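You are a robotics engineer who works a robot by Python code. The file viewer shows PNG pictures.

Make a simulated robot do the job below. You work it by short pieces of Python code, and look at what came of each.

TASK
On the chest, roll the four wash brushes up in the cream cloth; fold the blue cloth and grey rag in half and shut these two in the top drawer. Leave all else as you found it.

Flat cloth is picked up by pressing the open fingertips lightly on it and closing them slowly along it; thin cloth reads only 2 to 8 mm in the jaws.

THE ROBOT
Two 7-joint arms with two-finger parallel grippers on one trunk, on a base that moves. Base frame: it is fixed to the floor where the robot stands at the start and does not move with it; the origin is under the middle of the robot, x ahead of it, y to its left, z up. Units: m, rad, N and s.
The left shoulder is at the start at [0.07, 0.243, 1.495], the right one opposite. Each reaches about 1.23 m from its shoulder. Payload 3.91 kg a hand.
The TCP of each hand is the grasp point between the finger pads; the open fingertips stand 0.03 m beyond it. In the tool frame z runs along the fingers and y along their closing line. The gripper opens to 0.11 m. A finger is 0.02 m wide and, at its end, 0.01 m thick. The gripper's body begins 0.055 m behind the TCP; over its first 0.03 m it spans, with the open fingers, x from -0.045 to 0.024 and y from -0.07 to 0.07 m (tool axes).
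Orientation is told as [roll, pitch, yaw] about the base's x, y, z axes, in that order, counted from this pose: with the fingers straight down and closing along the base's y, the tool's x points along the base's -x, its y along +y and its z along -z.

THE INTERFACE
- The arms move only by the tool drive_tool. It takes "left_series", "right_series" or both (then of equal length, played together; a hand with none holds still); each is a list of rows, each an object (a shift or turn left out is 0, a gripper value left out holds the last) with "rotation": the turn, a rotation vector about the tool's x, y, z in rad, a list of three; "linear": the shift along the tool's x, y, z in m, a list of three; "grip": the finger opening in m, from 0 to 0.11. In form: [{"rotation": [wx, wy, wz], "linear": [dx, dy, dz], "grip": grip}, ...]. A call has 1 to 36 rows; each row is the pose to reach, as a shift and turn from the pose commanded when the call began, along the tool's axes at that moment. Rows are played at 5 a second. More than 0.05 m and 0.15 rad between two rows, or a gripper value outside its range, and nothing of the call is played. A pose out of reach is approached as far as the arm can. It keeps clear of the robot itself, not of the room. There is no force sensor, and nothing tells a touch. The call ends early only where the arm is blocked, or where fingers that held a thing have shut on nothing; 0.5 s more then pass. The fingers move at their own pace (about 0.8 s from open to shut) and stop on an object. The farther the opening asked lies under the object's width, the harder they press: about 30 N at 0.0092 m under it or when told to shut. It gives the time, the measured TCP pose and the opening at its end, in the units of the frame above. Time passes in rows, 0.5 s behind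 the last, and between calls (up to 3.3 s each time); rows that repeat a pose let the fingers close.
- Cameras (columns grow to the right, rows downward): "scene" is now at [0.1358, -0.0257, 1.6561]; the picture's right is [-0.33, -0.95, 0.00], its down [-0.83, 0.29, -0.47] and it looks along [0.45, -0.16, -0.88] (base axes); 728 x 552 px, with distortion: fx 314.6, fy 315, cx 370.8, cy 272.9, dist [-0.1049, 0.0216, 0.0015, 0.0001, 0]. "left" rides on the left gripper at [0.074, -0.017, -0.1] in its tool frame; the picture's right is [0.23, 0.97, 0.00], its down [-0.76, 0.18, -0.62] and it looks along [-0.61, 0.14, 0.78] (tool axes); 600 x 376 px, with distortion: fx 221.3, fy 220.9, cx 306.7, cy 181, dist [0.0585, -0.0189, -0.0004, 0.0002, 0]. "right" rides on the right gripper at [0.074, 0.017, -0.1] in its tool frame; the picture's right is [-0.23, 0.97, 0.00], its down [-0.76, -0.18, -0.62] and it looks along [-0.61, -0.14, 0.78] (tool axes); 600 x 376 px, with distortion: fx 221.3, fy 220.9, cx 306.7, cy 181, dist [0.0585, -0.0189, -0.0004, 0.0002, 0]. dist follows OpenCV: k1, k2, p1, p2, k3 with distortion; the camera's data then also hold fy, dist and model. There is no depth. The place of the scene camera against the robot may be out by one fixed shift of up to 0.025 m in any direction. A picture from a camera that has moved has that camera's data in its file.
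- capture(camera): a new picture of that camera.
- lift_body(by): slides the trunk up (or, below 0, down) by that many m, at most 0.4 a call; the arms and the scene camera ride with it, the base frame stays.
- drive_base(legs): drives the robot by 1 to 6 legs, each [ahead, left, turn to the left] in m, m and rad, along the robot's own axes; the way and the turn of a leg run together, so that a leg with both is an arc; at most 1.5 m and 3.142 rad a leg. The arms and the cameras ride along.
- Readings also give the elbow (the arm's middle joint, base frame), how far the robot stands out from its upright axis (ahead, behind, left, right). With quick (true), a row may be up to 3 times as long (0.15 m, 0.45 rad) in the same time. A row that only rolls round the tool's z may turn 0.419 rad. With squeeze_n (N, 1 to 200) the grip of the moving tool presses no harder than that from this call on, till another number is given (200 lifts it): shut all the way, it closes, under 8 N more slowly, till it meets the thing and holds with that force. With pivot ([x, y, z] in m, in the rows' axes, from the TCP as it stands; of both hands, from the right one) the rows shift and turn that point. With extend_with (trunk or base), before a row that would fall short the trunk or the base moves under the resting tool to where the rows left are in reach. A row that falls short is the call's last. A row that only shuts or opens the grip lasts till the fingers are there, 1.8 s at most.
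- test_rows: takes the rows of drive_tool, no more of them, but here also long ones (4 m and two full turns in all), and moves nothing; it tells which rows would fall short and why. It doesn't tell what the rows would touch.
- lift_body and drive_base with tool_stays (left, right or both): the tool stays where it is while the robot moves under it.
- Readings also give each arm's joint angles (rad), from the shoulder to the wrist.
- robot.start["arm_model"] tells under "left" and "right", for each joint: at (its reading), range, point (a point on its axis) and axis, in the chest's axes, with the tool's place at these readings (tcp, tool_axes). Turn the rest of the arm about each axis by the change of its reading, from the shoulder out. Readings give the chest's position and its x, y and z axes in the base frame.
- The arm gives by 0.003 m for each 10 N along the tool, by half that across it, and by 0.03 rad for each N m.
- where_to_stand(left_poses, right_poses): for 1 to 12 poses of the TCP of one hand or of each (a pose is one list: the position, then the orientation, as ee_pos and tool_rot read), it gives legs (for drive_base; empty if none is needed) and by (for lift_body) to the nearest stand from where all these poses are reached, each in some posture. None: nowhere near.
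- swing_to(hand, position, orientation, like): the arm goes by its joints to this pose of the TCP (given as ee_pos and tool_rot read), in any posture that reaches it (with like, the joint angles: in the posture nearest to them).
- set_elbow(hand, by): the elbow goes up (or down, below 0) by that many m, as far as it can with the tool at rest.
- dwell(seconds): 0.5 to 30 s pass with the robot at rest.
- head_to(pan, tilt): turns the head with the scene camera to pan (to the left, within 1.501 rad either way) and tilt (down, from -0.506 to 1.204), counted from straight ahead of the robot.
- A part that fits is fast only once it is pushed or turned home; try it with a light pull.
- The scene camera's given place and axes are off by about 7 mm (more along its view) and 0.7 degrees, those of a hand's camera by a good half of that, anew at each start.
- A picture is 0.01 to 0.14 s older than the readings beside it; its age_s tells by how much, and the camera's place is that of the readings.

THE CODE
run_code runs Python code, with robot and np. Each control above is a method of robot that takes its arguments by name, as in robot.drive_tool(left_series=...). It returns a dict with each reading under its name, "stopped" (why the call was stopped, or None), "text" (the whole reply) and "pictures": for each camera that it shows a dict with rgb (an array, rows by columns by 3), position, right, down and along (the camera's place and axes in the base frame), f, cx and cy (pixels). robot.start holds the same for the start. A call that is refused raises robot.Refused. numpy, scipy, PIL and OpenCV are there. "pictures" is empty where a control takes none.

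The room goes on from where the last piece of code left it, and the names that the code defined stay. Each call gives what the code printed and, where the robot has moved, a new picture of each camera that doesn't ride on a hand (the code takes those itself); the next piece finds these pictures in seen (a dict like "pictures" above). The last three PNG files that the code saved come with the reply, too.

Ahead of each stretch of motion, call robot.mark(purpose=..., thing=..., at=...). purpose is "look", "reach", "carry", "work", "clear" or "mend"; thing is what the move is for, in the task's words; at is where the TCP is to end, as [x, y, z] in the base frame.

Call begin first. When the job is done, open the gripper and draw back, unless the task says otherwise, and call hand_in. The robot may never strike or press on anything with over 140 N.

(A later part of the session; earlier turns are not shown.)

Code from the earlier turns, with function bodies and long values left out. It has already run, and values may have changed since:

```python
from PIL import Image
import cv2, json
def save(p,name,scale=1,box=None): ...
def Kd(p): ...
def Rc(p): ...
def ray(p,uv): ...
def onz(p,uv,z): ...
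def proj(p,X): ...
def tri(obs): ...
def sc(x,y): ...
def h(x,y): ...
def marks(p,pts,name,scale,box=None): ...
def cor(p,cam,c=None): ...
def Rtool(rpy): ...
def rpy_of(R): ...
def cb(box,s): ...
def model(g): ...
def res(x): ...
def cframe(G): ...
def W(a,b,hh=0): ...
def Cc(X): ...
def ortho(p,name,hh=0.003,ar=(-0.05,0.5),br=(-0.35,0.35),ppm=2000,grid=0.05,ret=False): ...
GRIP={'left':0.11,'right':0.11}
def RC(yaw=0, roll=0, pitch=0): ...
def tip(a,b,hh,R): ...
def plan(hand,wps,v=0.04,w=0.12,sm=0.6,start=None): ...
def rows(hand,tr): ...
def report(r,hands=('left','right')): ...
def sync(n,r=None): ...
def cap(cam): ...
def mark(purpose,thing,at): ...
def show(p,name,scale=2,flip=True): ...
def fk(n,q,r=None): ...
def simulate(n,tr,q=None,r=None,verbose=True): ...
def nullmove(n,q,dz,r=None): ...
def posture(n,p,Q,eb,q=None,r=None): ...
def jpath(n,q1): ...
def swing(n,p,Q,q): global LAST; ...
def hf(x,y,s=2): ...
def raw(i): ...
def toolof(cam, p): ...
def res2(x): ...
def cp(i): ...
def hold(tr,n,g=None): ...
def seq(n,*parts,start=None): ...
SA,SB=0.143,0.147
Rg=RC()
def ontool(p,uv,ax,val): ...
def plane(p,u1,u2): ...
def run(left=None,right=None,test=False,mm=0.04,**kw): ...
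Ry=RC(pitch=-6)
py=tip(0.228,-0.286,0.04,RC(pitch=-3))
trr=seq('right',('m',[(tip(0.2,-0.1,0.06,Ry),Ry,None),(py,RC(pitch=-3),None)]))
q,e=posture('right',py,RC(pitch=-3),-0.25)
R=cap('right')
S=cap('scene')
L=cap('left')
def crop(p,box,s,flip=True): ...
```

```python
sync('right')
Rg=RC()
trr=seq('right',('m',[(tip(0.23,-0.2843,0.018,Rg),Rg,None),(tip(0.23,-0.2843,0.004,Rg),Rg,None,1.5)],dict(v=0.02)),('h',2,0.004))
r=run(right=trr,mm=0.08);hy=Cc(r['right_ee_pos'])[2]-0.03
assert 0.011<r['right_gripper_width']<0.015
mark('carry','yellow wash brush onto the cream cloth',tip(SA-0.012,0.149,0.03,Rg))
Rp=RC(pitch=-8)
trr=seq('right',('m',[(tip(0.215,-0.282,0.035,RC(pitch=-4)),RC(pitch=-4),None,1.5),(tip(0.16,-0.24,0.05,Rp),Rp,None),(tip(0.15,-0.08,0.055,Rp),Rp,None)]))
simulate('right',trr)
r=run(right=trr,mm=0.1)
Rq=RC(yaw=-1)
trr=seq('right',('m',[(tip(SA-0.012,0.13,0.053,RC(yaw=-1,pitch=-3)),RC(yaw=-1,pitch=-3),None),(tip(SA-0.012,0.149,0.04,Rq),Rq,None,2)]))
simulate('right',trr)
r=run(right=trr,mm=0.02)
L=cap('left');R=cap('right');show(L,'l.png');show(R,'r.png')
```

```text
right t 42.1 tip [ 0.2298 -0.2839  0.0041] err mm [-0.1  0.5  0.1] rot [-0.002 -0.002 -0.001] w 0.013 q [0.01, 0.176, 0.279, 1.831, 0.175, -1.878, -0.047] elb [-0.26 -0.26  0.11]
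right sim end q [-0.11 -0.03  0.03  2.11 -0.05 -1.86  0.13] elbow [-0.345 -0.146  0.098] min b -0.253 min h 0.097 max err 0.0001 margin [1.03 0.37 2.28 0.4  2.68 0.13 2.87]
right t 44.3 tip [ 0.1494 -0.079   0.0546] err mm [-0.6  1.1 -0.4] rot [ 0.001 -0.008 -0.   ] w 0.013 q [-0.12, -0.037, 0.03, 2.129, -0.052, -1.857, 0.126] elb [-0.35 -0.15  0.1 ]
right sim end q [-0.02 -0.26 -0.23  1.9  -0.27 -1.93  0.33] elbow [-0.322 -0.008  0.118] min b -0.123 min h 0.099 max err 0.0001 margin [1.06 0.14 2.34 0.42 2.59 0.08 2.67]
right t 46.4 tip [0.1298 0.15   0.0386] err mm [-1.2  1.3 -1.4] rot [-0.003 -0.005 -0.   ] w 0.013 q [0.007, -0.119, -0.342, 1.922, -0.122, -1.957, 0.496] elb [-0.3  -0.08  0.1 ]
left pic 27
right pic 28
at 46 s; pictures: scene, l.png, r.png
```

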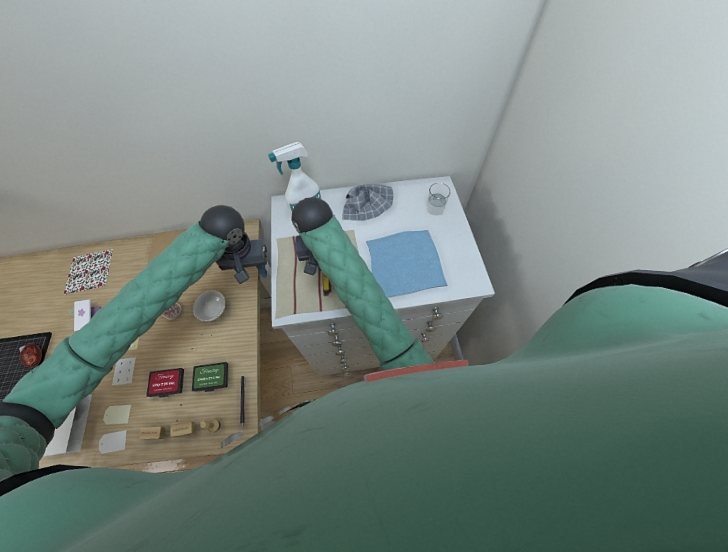

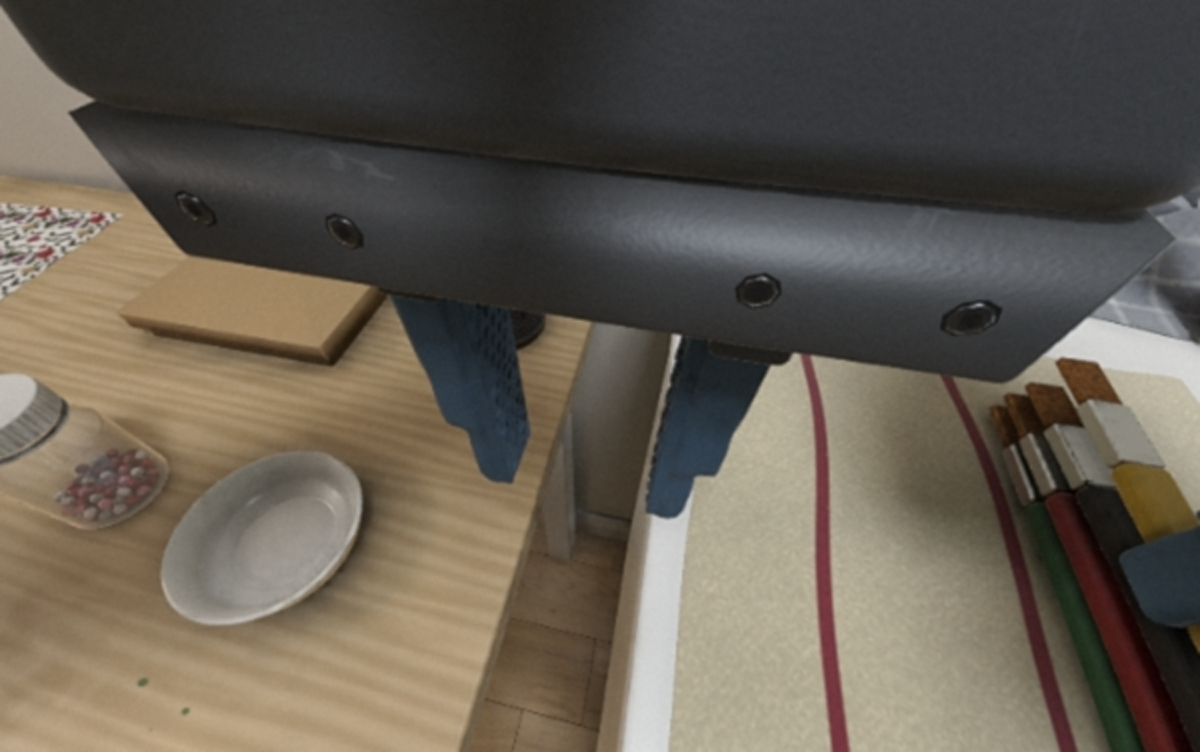

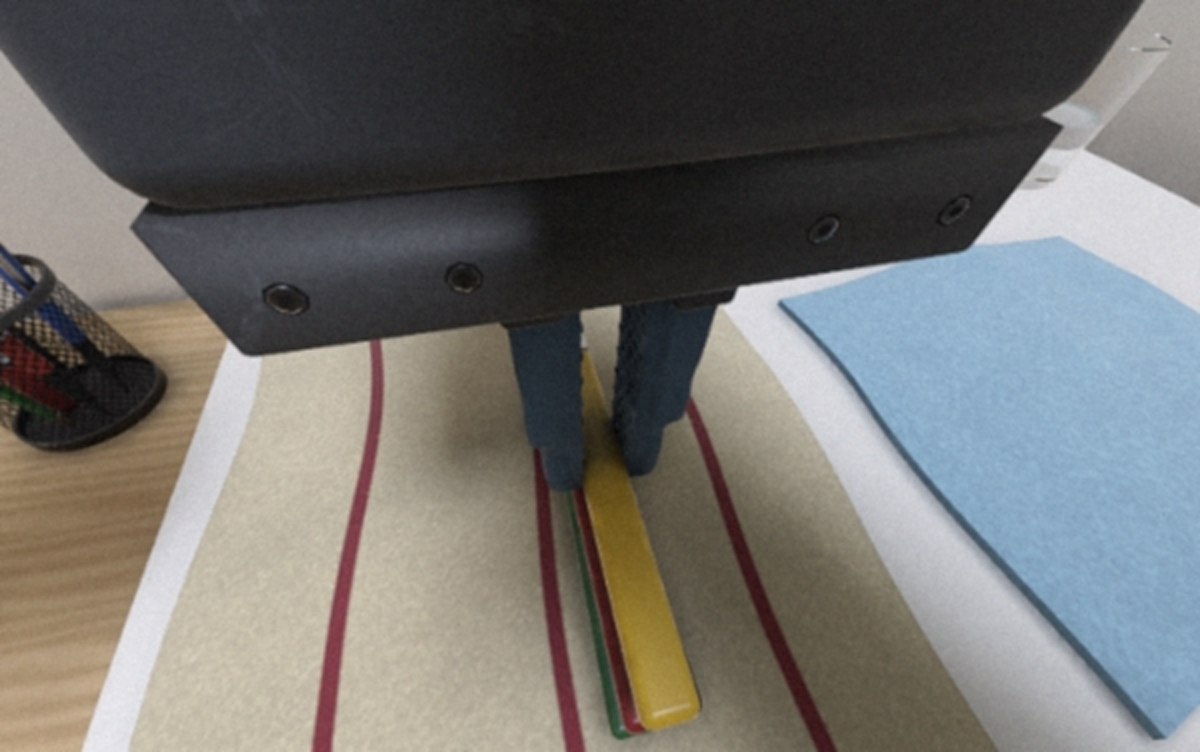

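```python
sync('right')
r=run(right=seq('right',('m',[(tip(SA-0.012,0.1488,0.0308,Rq),Rq,None,2)])),mm=0.02)
mark('clear','yellow wash brush',tip(0.1,-0.13,0.065,RC(pitch=-12)))
Rp=RC(pitch=-12)
trr=seq('right',('h',1,0.028),('m',[(tip(SA-0.01,0.1488,0.06,RC(pitch=-7)),RC(pitch=-7),None,2),(tip(0.12,0.0,0.07,Rp),Rp,None),(tip(0.10,-0.13,0.065,Rp),Rp,0.04)]))
simulate('right',trr)
r=run(right=trr)
L=cap('left');S=cap('scene');show(L,'l.png');ortho(S,'s.png',0.003,(-0.02,0.46),(-0.2,0.32),2400,0.02)
```

```text
right t 47.3 tip [0.1317 0.1494 0.0313] err mm [0.6 0.6 0.5] rot [-0.003 -0.006 -0.   ] w 0.013 q [0.007, -0.117, -0.339, 1.909, -0.12, -1.941, 0.496] elb [-0.3  -0.08  0.1 ]
right sim end q [-0.25  0.19 -0.02  2.24  0.13 -1.78  0.31] elbow [-0.396 -0.275  0.116] min b -0.275 min h 0.098 max err 0.0001 margin [0.9  0.28 2.2  0.27 2.71 0.07 2.51]
right t 50.4 tip [ 0.1007 -0.1299  0.0649] err mm [ 0.7 -0.  -0. ] rot [0.    0.001 0.004] w 0.04 q [-0.255, 0.19, -0.019, 2.253, 0.129, -1.782, 0.304] elb [-0.4  -0.28  0.12]
left pic 29
scene pic 30
at 50 s; pictures: scene, l.png, s.png
```

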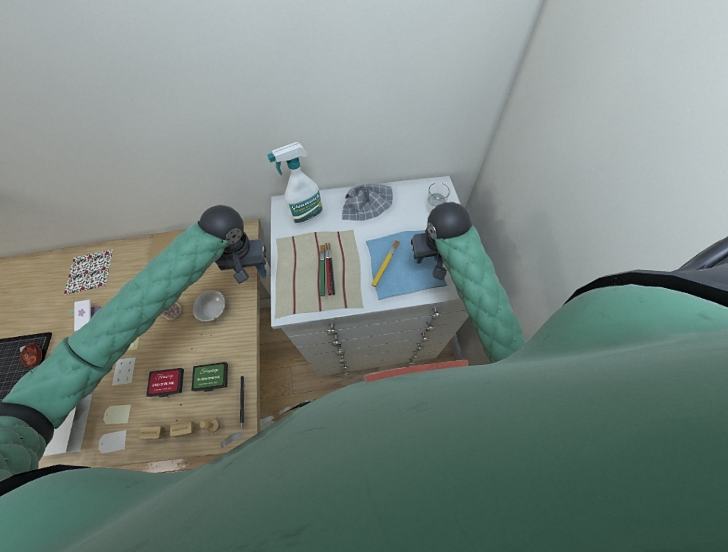

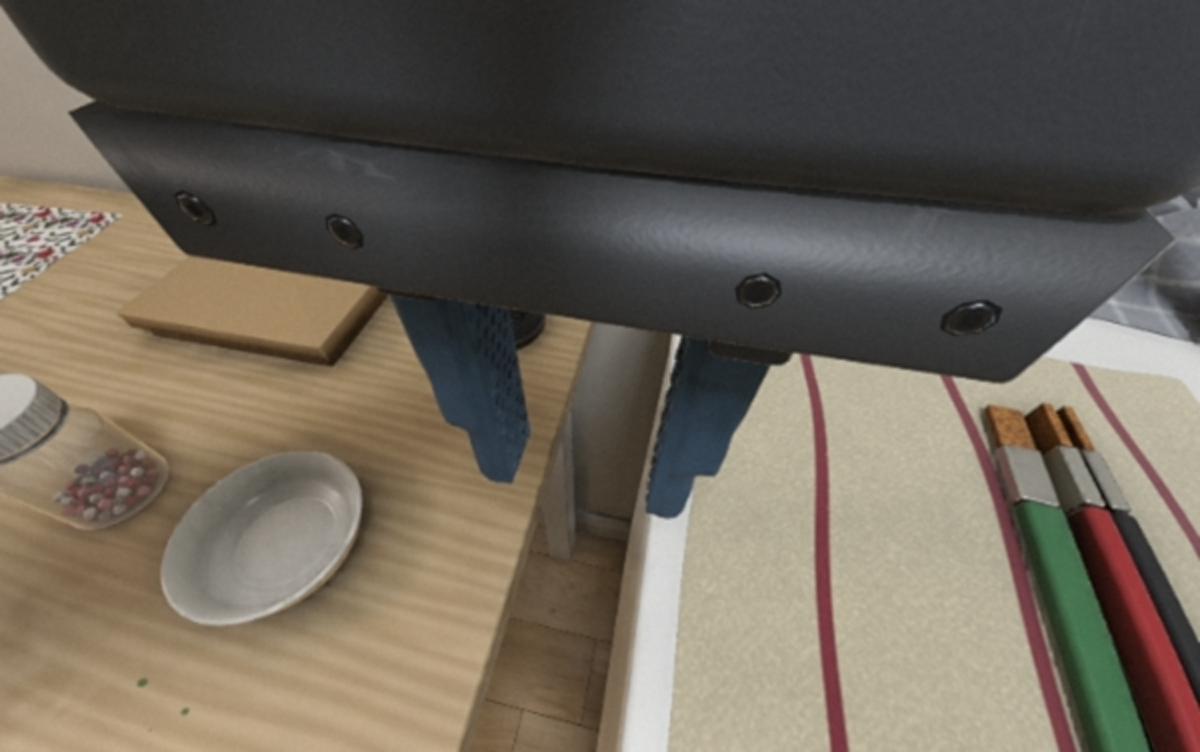

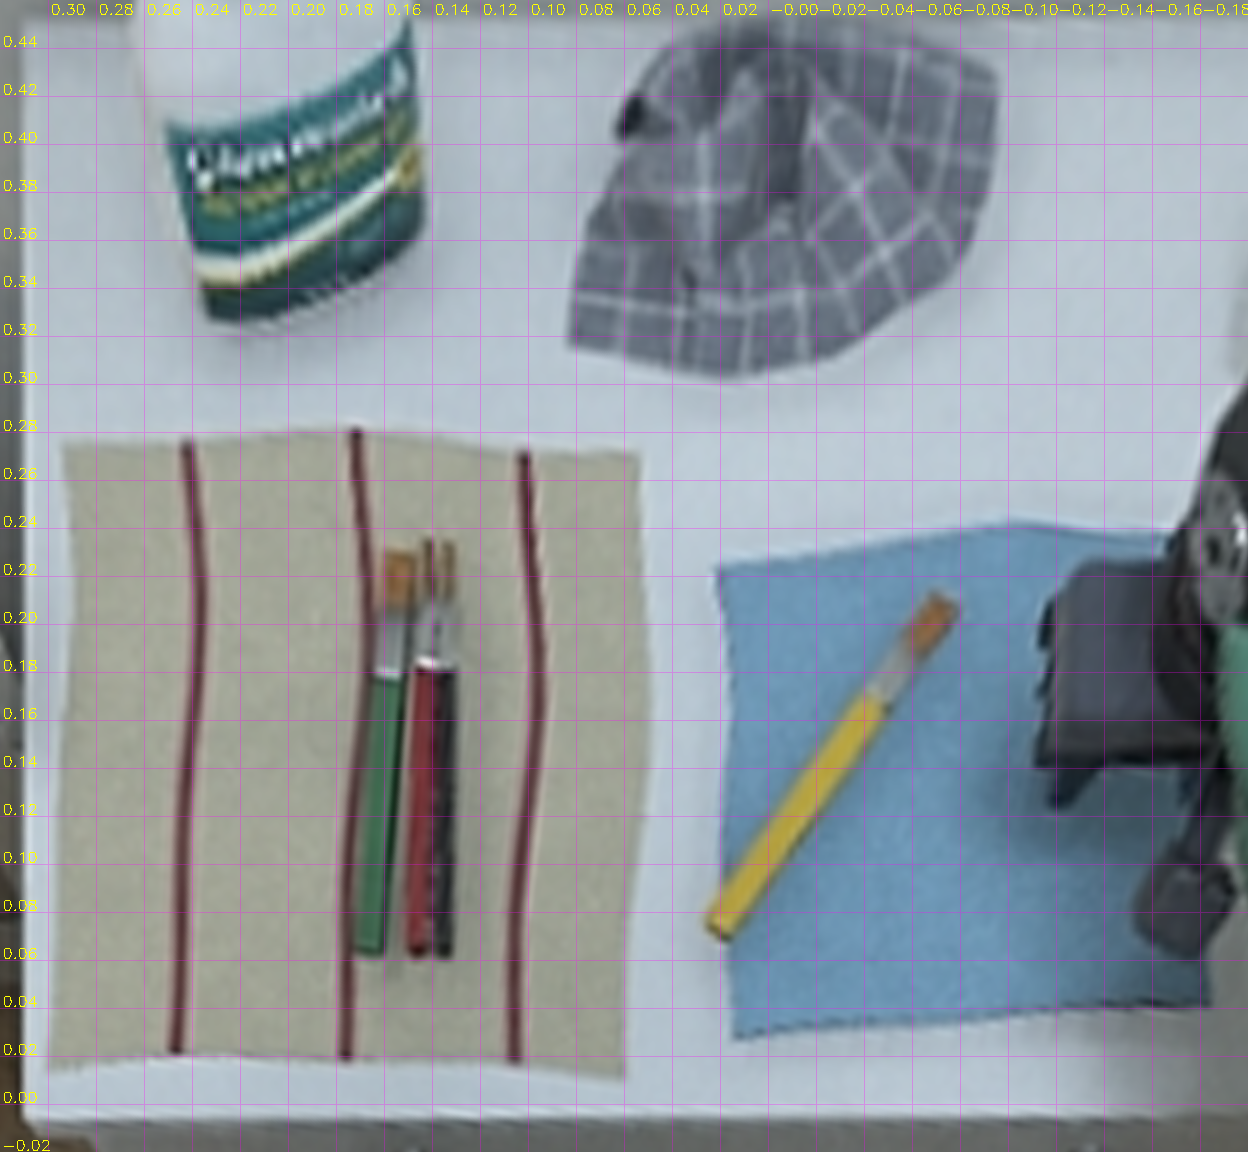

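```python
sync('right')
Ry=RC(yaw=-35.3)
mark('mend','yellow wash brush',tip(0.139,-0.029,0.0095,Ry))
trr=seq('right',('m',[(tip(0.139,-0.029,0.035,Ry),Ry,0.028)],dict(v=0.03)))
simulate('right',trr)
r=run(right=trr)
R=cap('right');show(R,'r.png');ortho(R,'o.png',0.014,(0.04,0.26),(-0.1,0.2),4000,0.02)
ortho(cp(29),'o2.png',0.010,(0.06,0.3),(0.06,0.3),4000,0.02)
```

```text
right sim end q [-0.07 -0.11 -0.01  2.03 -0.12 -1.96  0.76] elbow [-0.332 -0.1    0.101] min b -0.245 min h 0.098 max err 0.0001 margin [0.94 0.29 2.53 0.31 2.74 0.05 2.25]
right t 52.5 tip [ 0.1396 -0.029   0.0352] err mm [ 0.7 -0.1  0.2] rot [-0.002  0.002 -0.003] w 0.0268 q [-0.077, -0.112, -0.01, 2.044, -0.122, -1.962, 0.756] elb [-0.34 -0.1   0.1 ]
right pic 31
at 53 s; pictures: scene, r.png, o.png, o2.png
```

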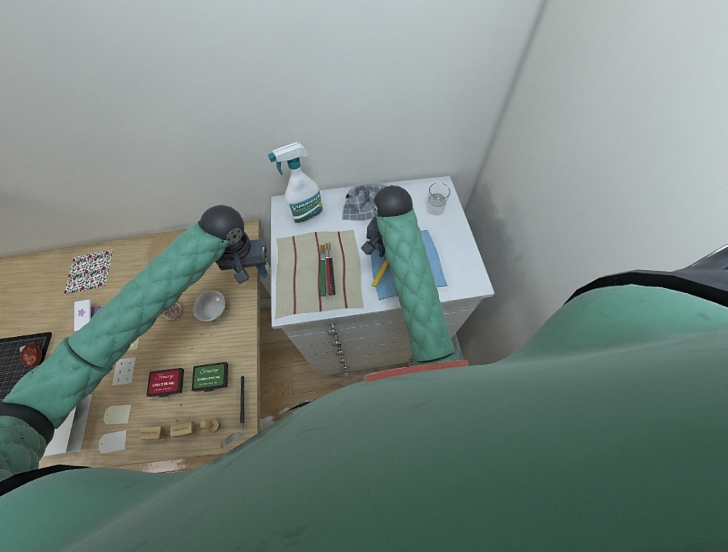

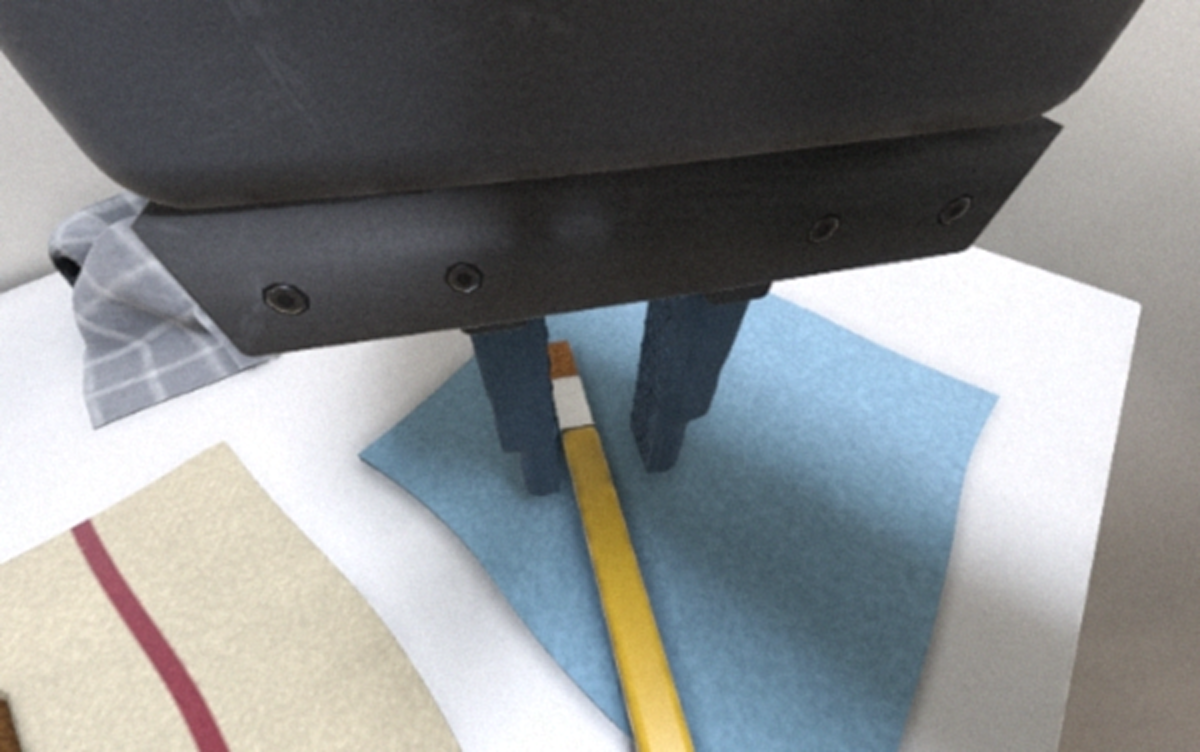

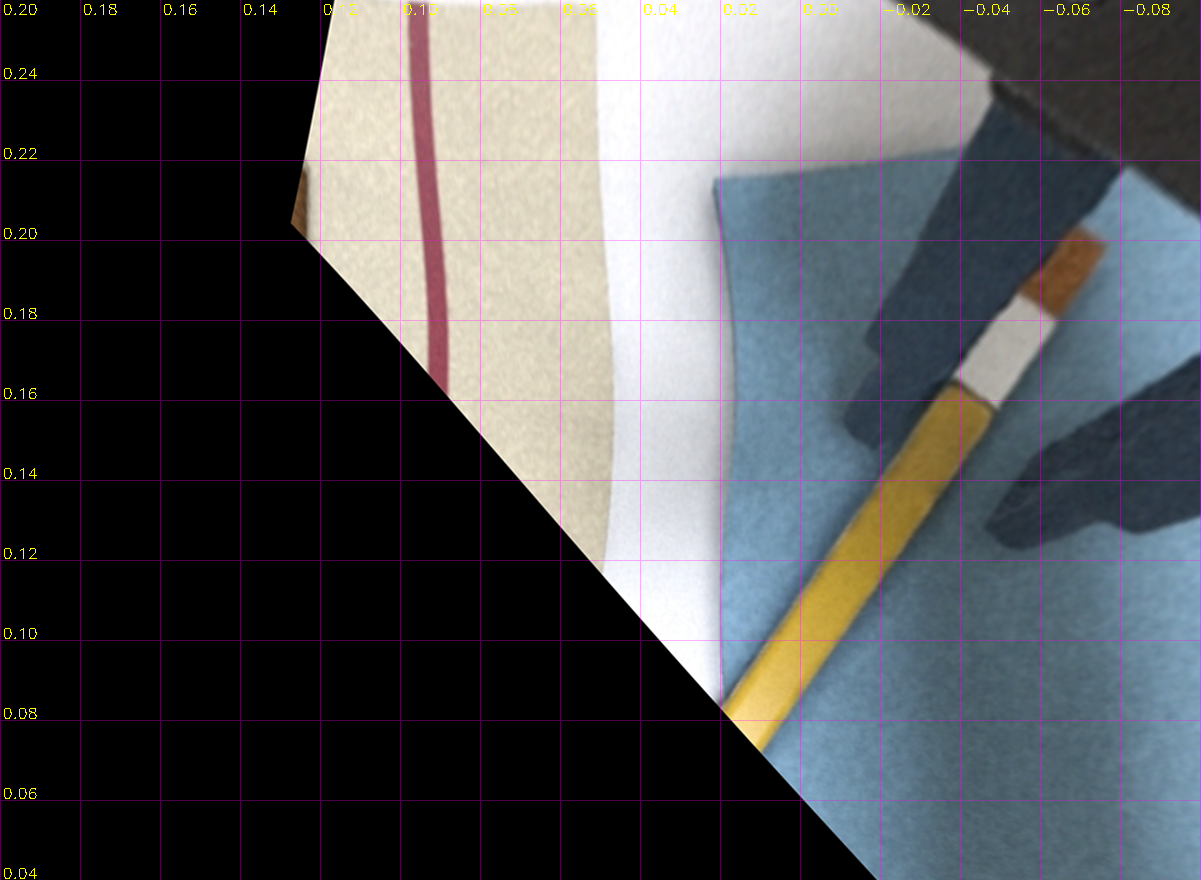

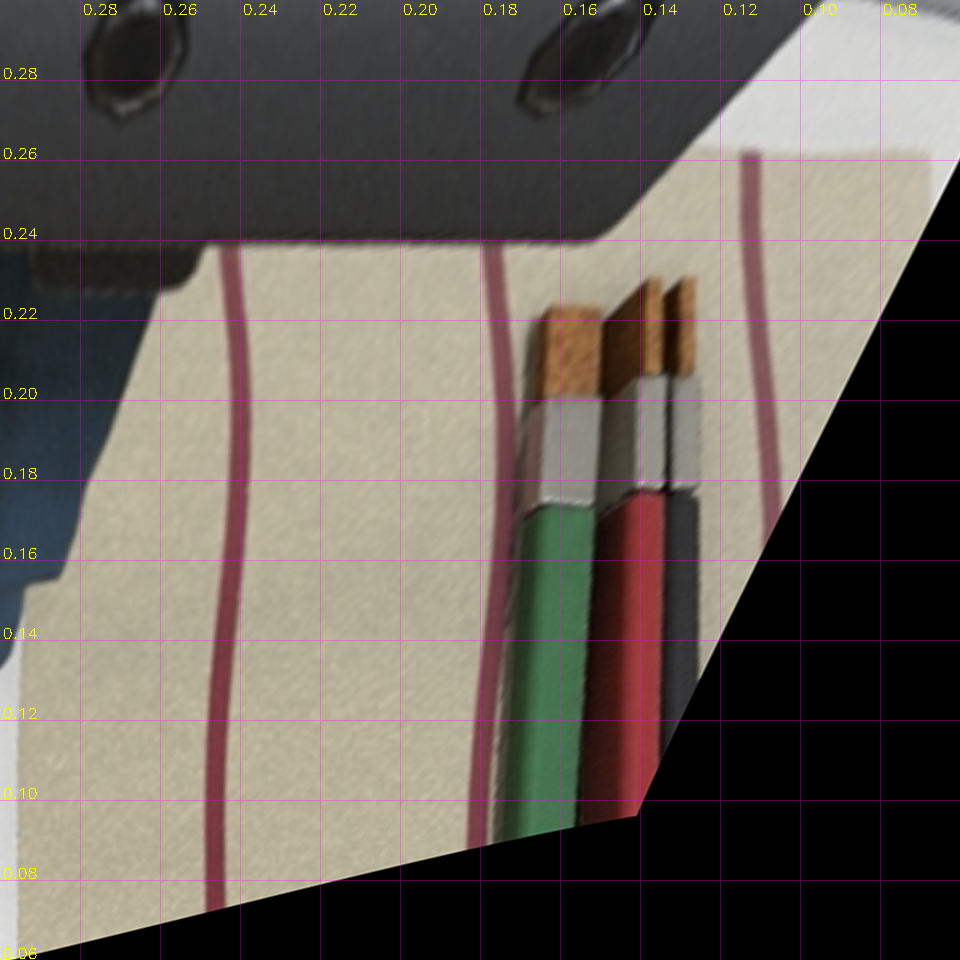

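```python
Ry=RC(yaw=-35)
r=run(right=seq('right',('m',[(tip(0.132,-0.0238,0.02,Ry),Ry,None),(tip(0.132,-0.0238,0.0108,Ry),Ry,None,1.5)],dict(v=0.015)),('h',2,0.004)),mm=0.02)
assert 0.011<r['right_gripper_width']<0.015
Rq=RC(yaw=-2.7)
mark('carry','yellow wash brush onto the cream cloth',tip(0.142,0.1605,0.019,Rq))
trr=seq('right',('m',[(tip(0.134,-0.02,0.036,RC(yaw=-30,pitch=-3)),RC(yaw=-30,pitch=-3),None,1.5),(tip(0.142,0.15,0.04,RC(yaw=-3,pitch=-2)),RC(yaw=-3,pitch=-2),None),(tip(0.142,0.1605,0.028,Rq),Rq,None,1.5)]))
simulate('right',trr)
r=run(right=trr,mm=0.02)
L=cap('left');R=cap('right');show(L,'l.png');show(R,'r.png')
```

```text
right t 54.4 tip [ 0.1329 -0.024   0.0109] err mm [ 0.6 -0.4  0.1] rot [-0.    -0.007  0.   ] w 0.013 q [-0.105, -0.113, -0.016, 2.019, -0.119, -1.901, 0.756] elb [-0.35 -0.1   0.1 ]
right sim end q [ 0.04 -0.13 -0.34  1.85 -0.11 -1.93  0.53] elbow [-0.281 -0.067  0.107] min b -0.108 min h 0.1 max err 0.0001 margin [1.06 0.27 2.23 0.47 2.74 0.08 2.28]
right t 56.6 tip [0.143  0.1607 0.0287] err mm [0.9 0.1 0.7] rot [-0.002 -0.001 -0.001] w 0.013 q [0.033, -0.126, -0.342, 1.873, -0.117, -1.936, 0.536] elb [-0.28 -0.07  0.1 ]
left pic 32
right pic 33
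at 57 s; pictures: scene, l.png, r.png
```

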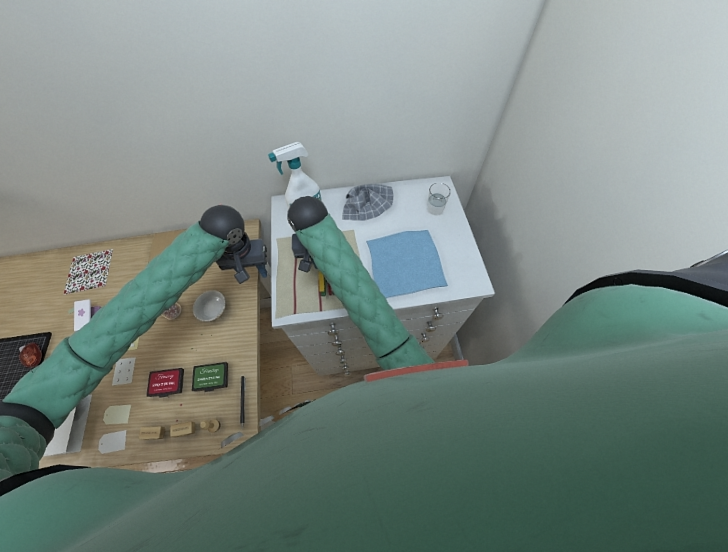

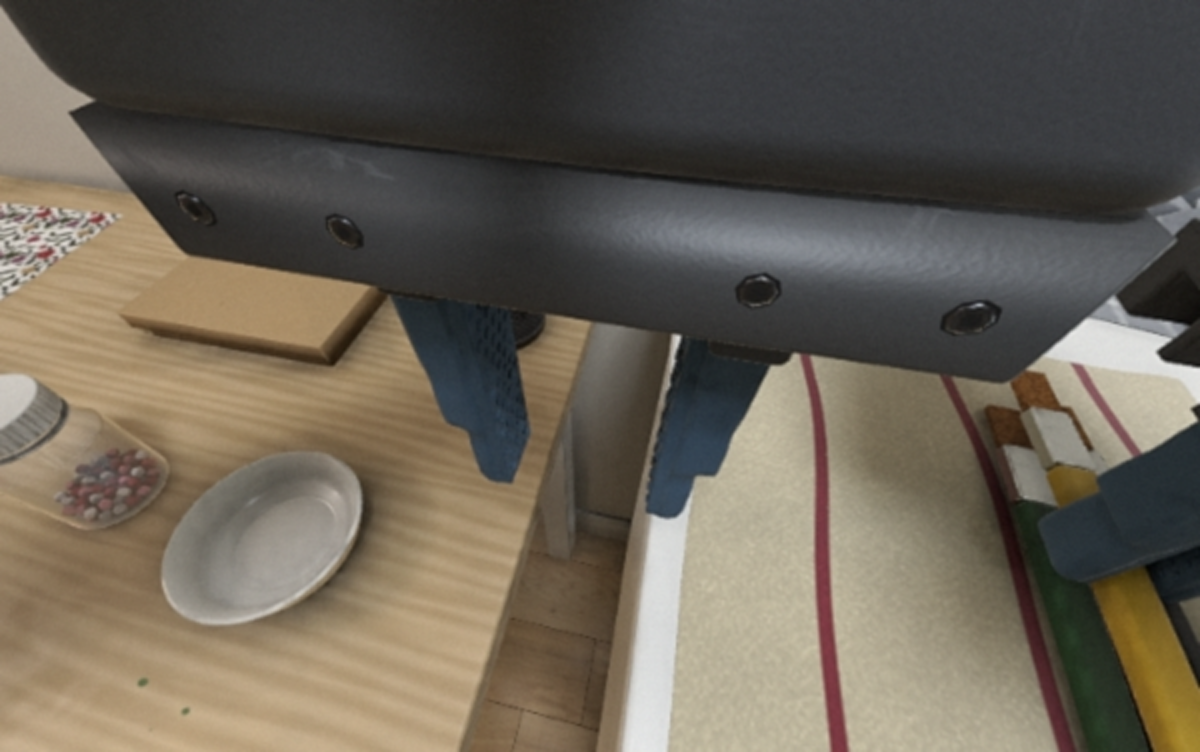

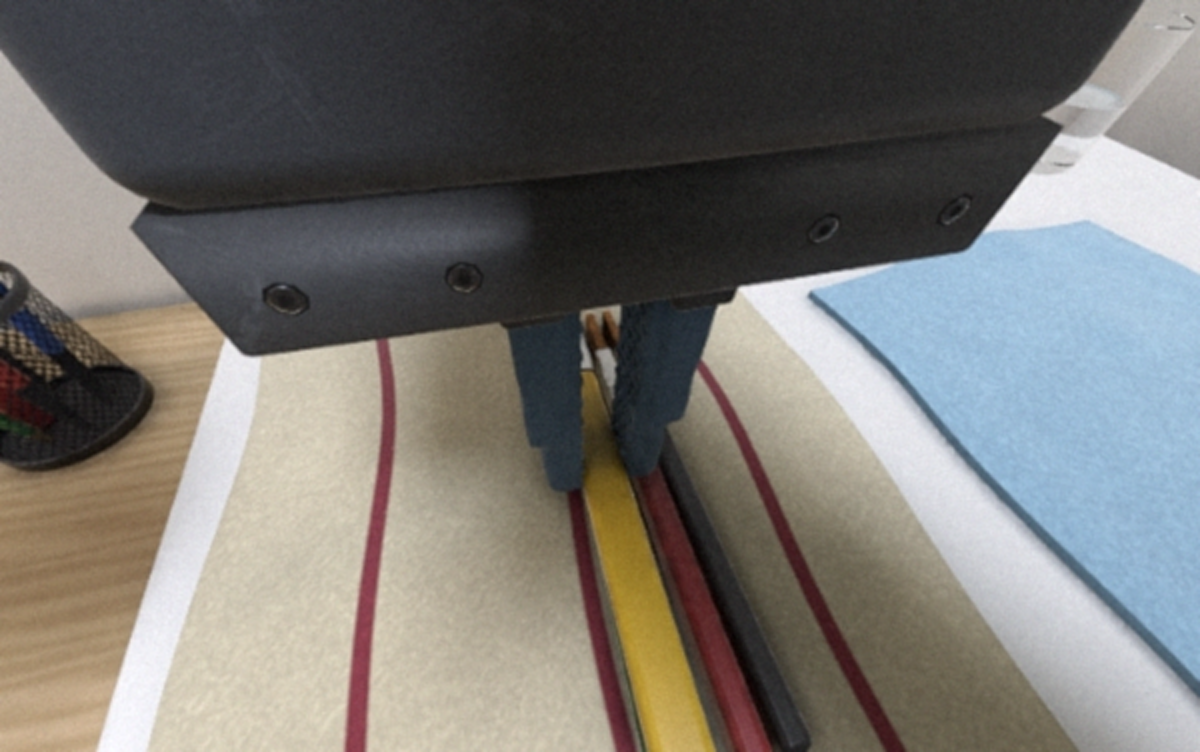

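```python
r=run(right=seq('right',('m',[(tip(0.141,0.1605,0.018,Rq),Rq,None,2)]),('h',2,0.028)),mm=0.02)
assert r['right_gripper_width']>0.025
mark('clear','yellow wash brush',tip(0.1,-0.13,0.065,Rp))
trr=seq('right',('m',[(tip(0.141,0.1605,0.05,RC(pitch=-5)),RC(pitch=-5),None,2),(tip(0.125,0.03,0.065,Rp),Rp,None),(tip(0.10,-0.13,0.065,Rp),Rp,0.04)]))
r=run(right=trr)
L=cap('left');S=cap('scene');show(L,'l.png');ortho(S,'s.png',0.012,(-0.02,0.3),(-0.02,0.32),3000,0.02)
```

```text
right t 57.9 tip [0.1422 0.1602 0.0182] err mm [ 1.1 -0.6  0.2] rot [ 0.005 -0.001 -0.001] w 0.0279 q [0.024, -0.124, -0.337, 1.861, -0.112, -1.915, 0.536] elb [-0.29 -0.07  0.1 ]
right t 61.1 tip [ 0.1003 -0.1297  0.0652] err mm [0.3 0.2 0.2] rot [0.002 0.    0.002] w 0.04 q [-0.255, 0.208, -0.028, 2.255, 0.141, -1.777, 0.325] elb [-0.4  -0.29  0.12]
left pic 34
scene pic 35
at 61 s; pictures: scene, l.png, s.png
```

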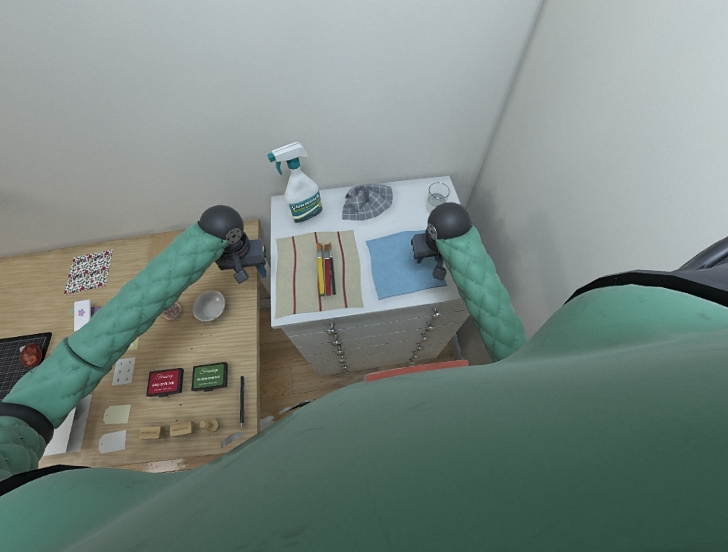

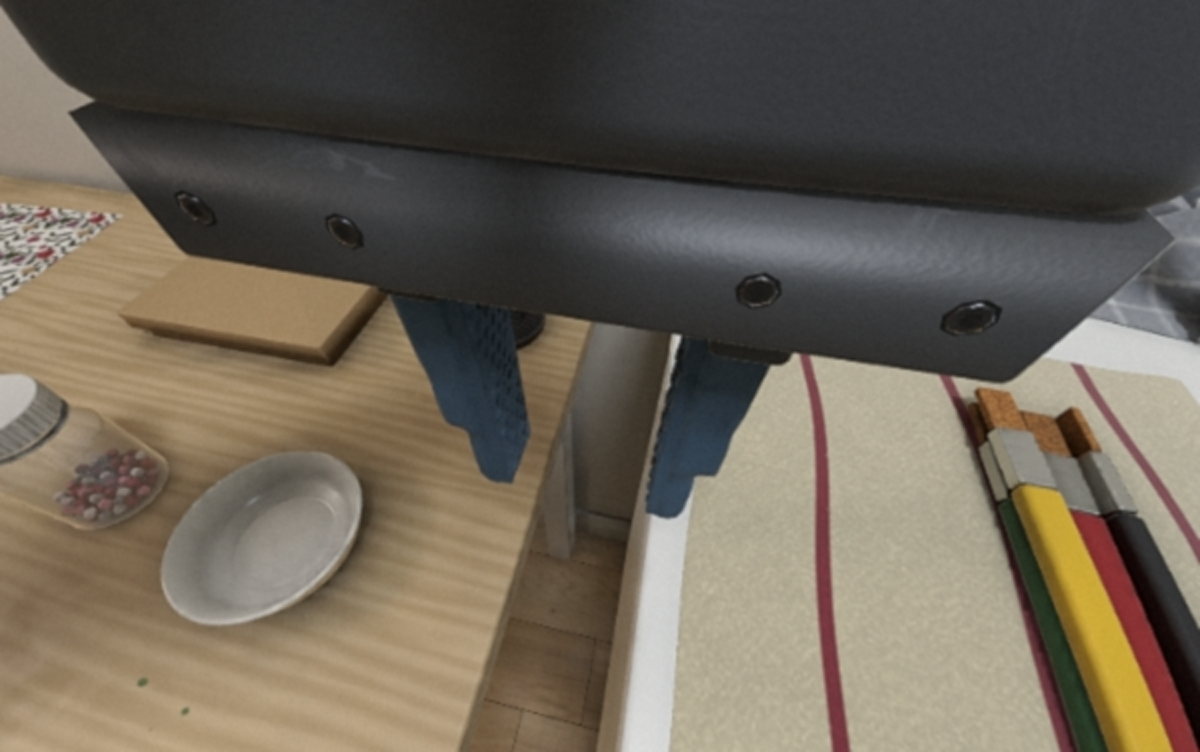

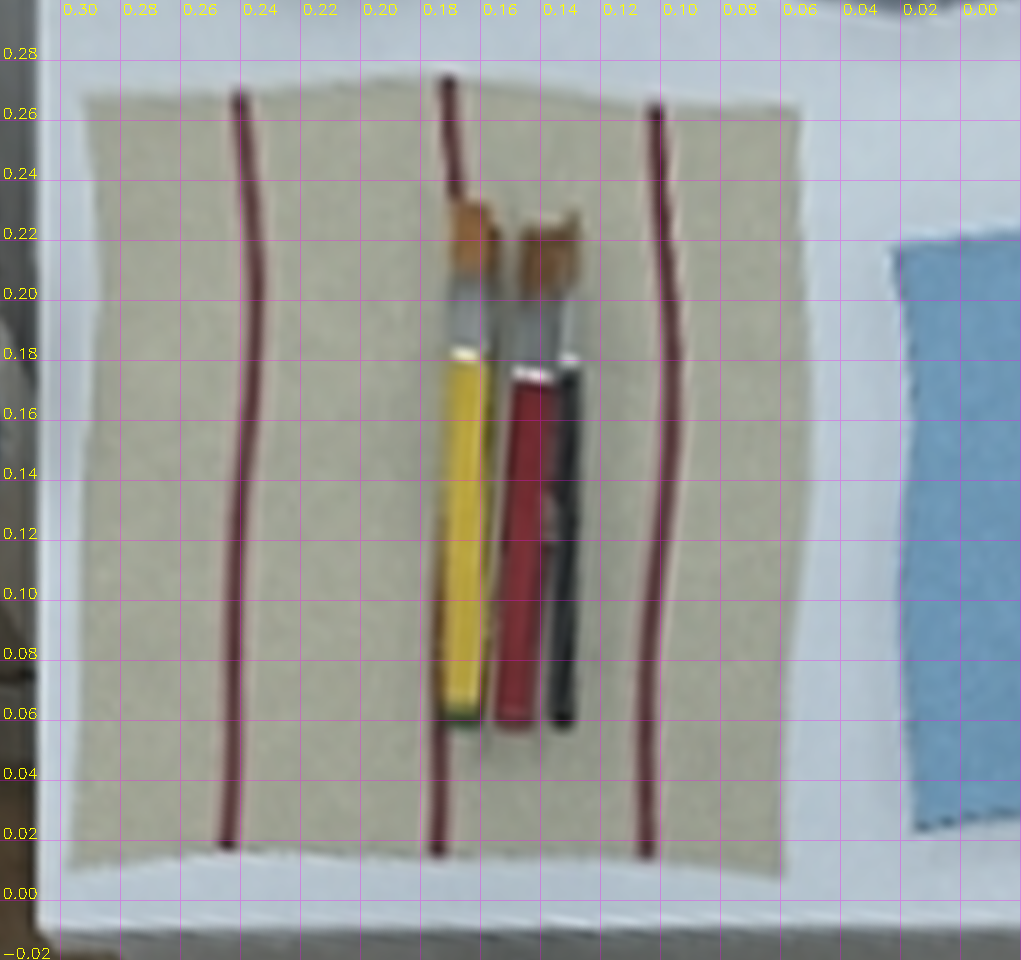

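```python
Rg=RC()
mark('reach','edge of the cream cloth',tip(0.143,0.072,0.003,Rg))
tl=seq('left',('m',[(tip(0.14,0.11,0.05,Rg),Rg,0.036),(tip(0.143,0.072,0.025,Rg),Rg,0.036),(tip(0.143,0.072,0.003,Rg),Rg,0.036,3)]))
simulate('left',tl)
r=run(left=tl)
L=cap('left');show(L,'l.png')
```

```text
left sim end q [ 0.54  0.27 -1.16  1.72  0.6  -1.69  0.99] elbow [-0.148  0.478  0.192] min b 0.478 min h 0.192 max err 0.0001 margin [1.67 0.67 1.4  0.56 2.09 0.26 2.  ]
left t 63.8 tip [0.1426 0.0698 0.0051] err mm [-0.8 -2.   2.1] rot [-0.002  0.    -0.001] w 0.034 q [0.534, 0.269, -1.155, 1.745, 0.595, -1.705, 0.995] elb [-0.15  0.48  0.19]
left pic 36
at 64 s; pictures: scene, l.png
```

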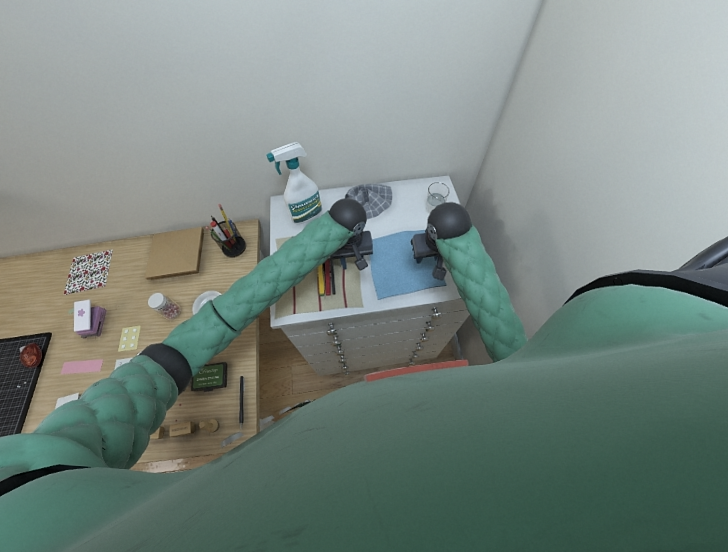

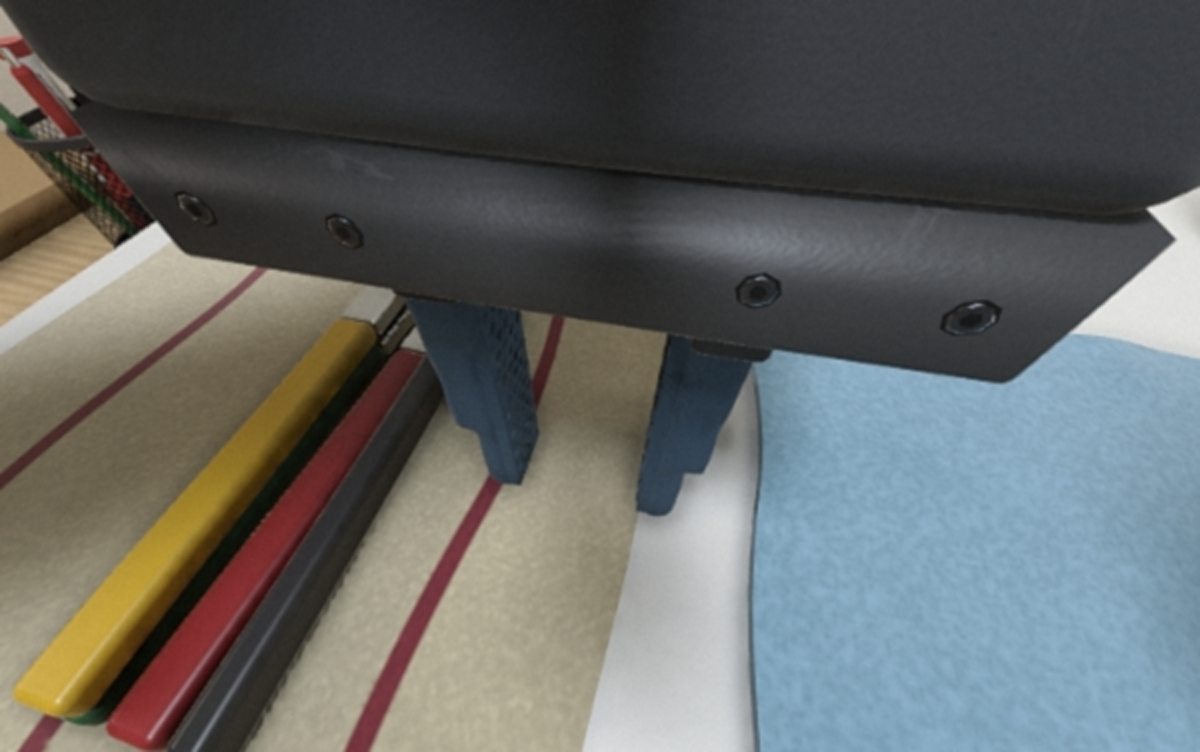

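```python
GRIP['left']=0.034
r=run(left=seq('left',('g',5,0.0),('h',1)))
L=cap('left');show(L,'l.png')
```

```text
left t 70.9 tip [0.1427 0.0695 0.0052] err mm [-0.8 -2.3  2.2] rot [-0.002  0.    -0.001] w 0.0079 q [0.534, 0.269, -1.155, 1.745, 0.595, -1.705, 0.995] elb [-0.15  0.48  0.19]
left pic 37
at 71 s; pictures: scene, l.png
```

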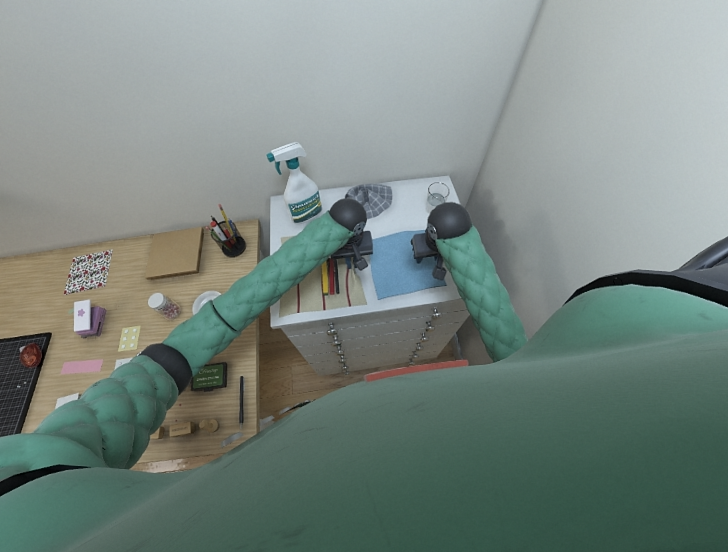

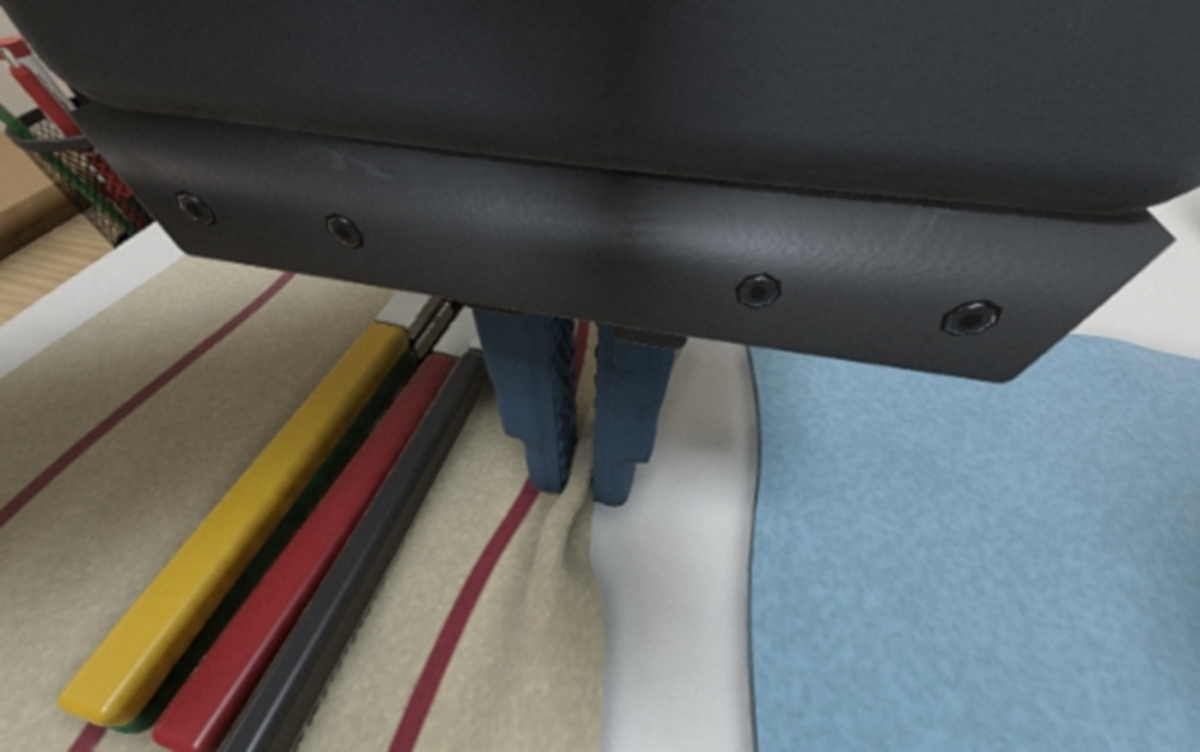

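```python
mark('work','roll the cream cloth over the brushes',tip(0.143,0.15,0.027,RC(roll=-35)))
R1_=RC(roll=-8);R2_=RC(roll=-22)
tl=seq('left',('m',[(tip(0.143,0.076,0.024,R1_),R1_,None),(tip(0.143,0.108,0.043,R2_),R2_,None)],dict(v=0.012)))
r=run(left=tl)
L=cap('left');S=cap('scene');R=cap('right');show(L,'l.png');show(R,'r.png');Image.fromarray(crop(S,(260,200,400,330),8,False)).save('s.png')
```

```text
left t 73.4 tip [0.1415 0.108  0.0433] err mm [-1.5  0.4  0.3] rot [-0.005 -0.002 -0.001] w 0.0079 q [0.44, 0.414, -0.967, 1.864, 0.853, -1.457, 0.845] elb [-0.21  0.55  0.19]
left pic 38
scene pic 39
right pic 40
at 73 s; pictures: scene, l.png, r.png, s.png
```

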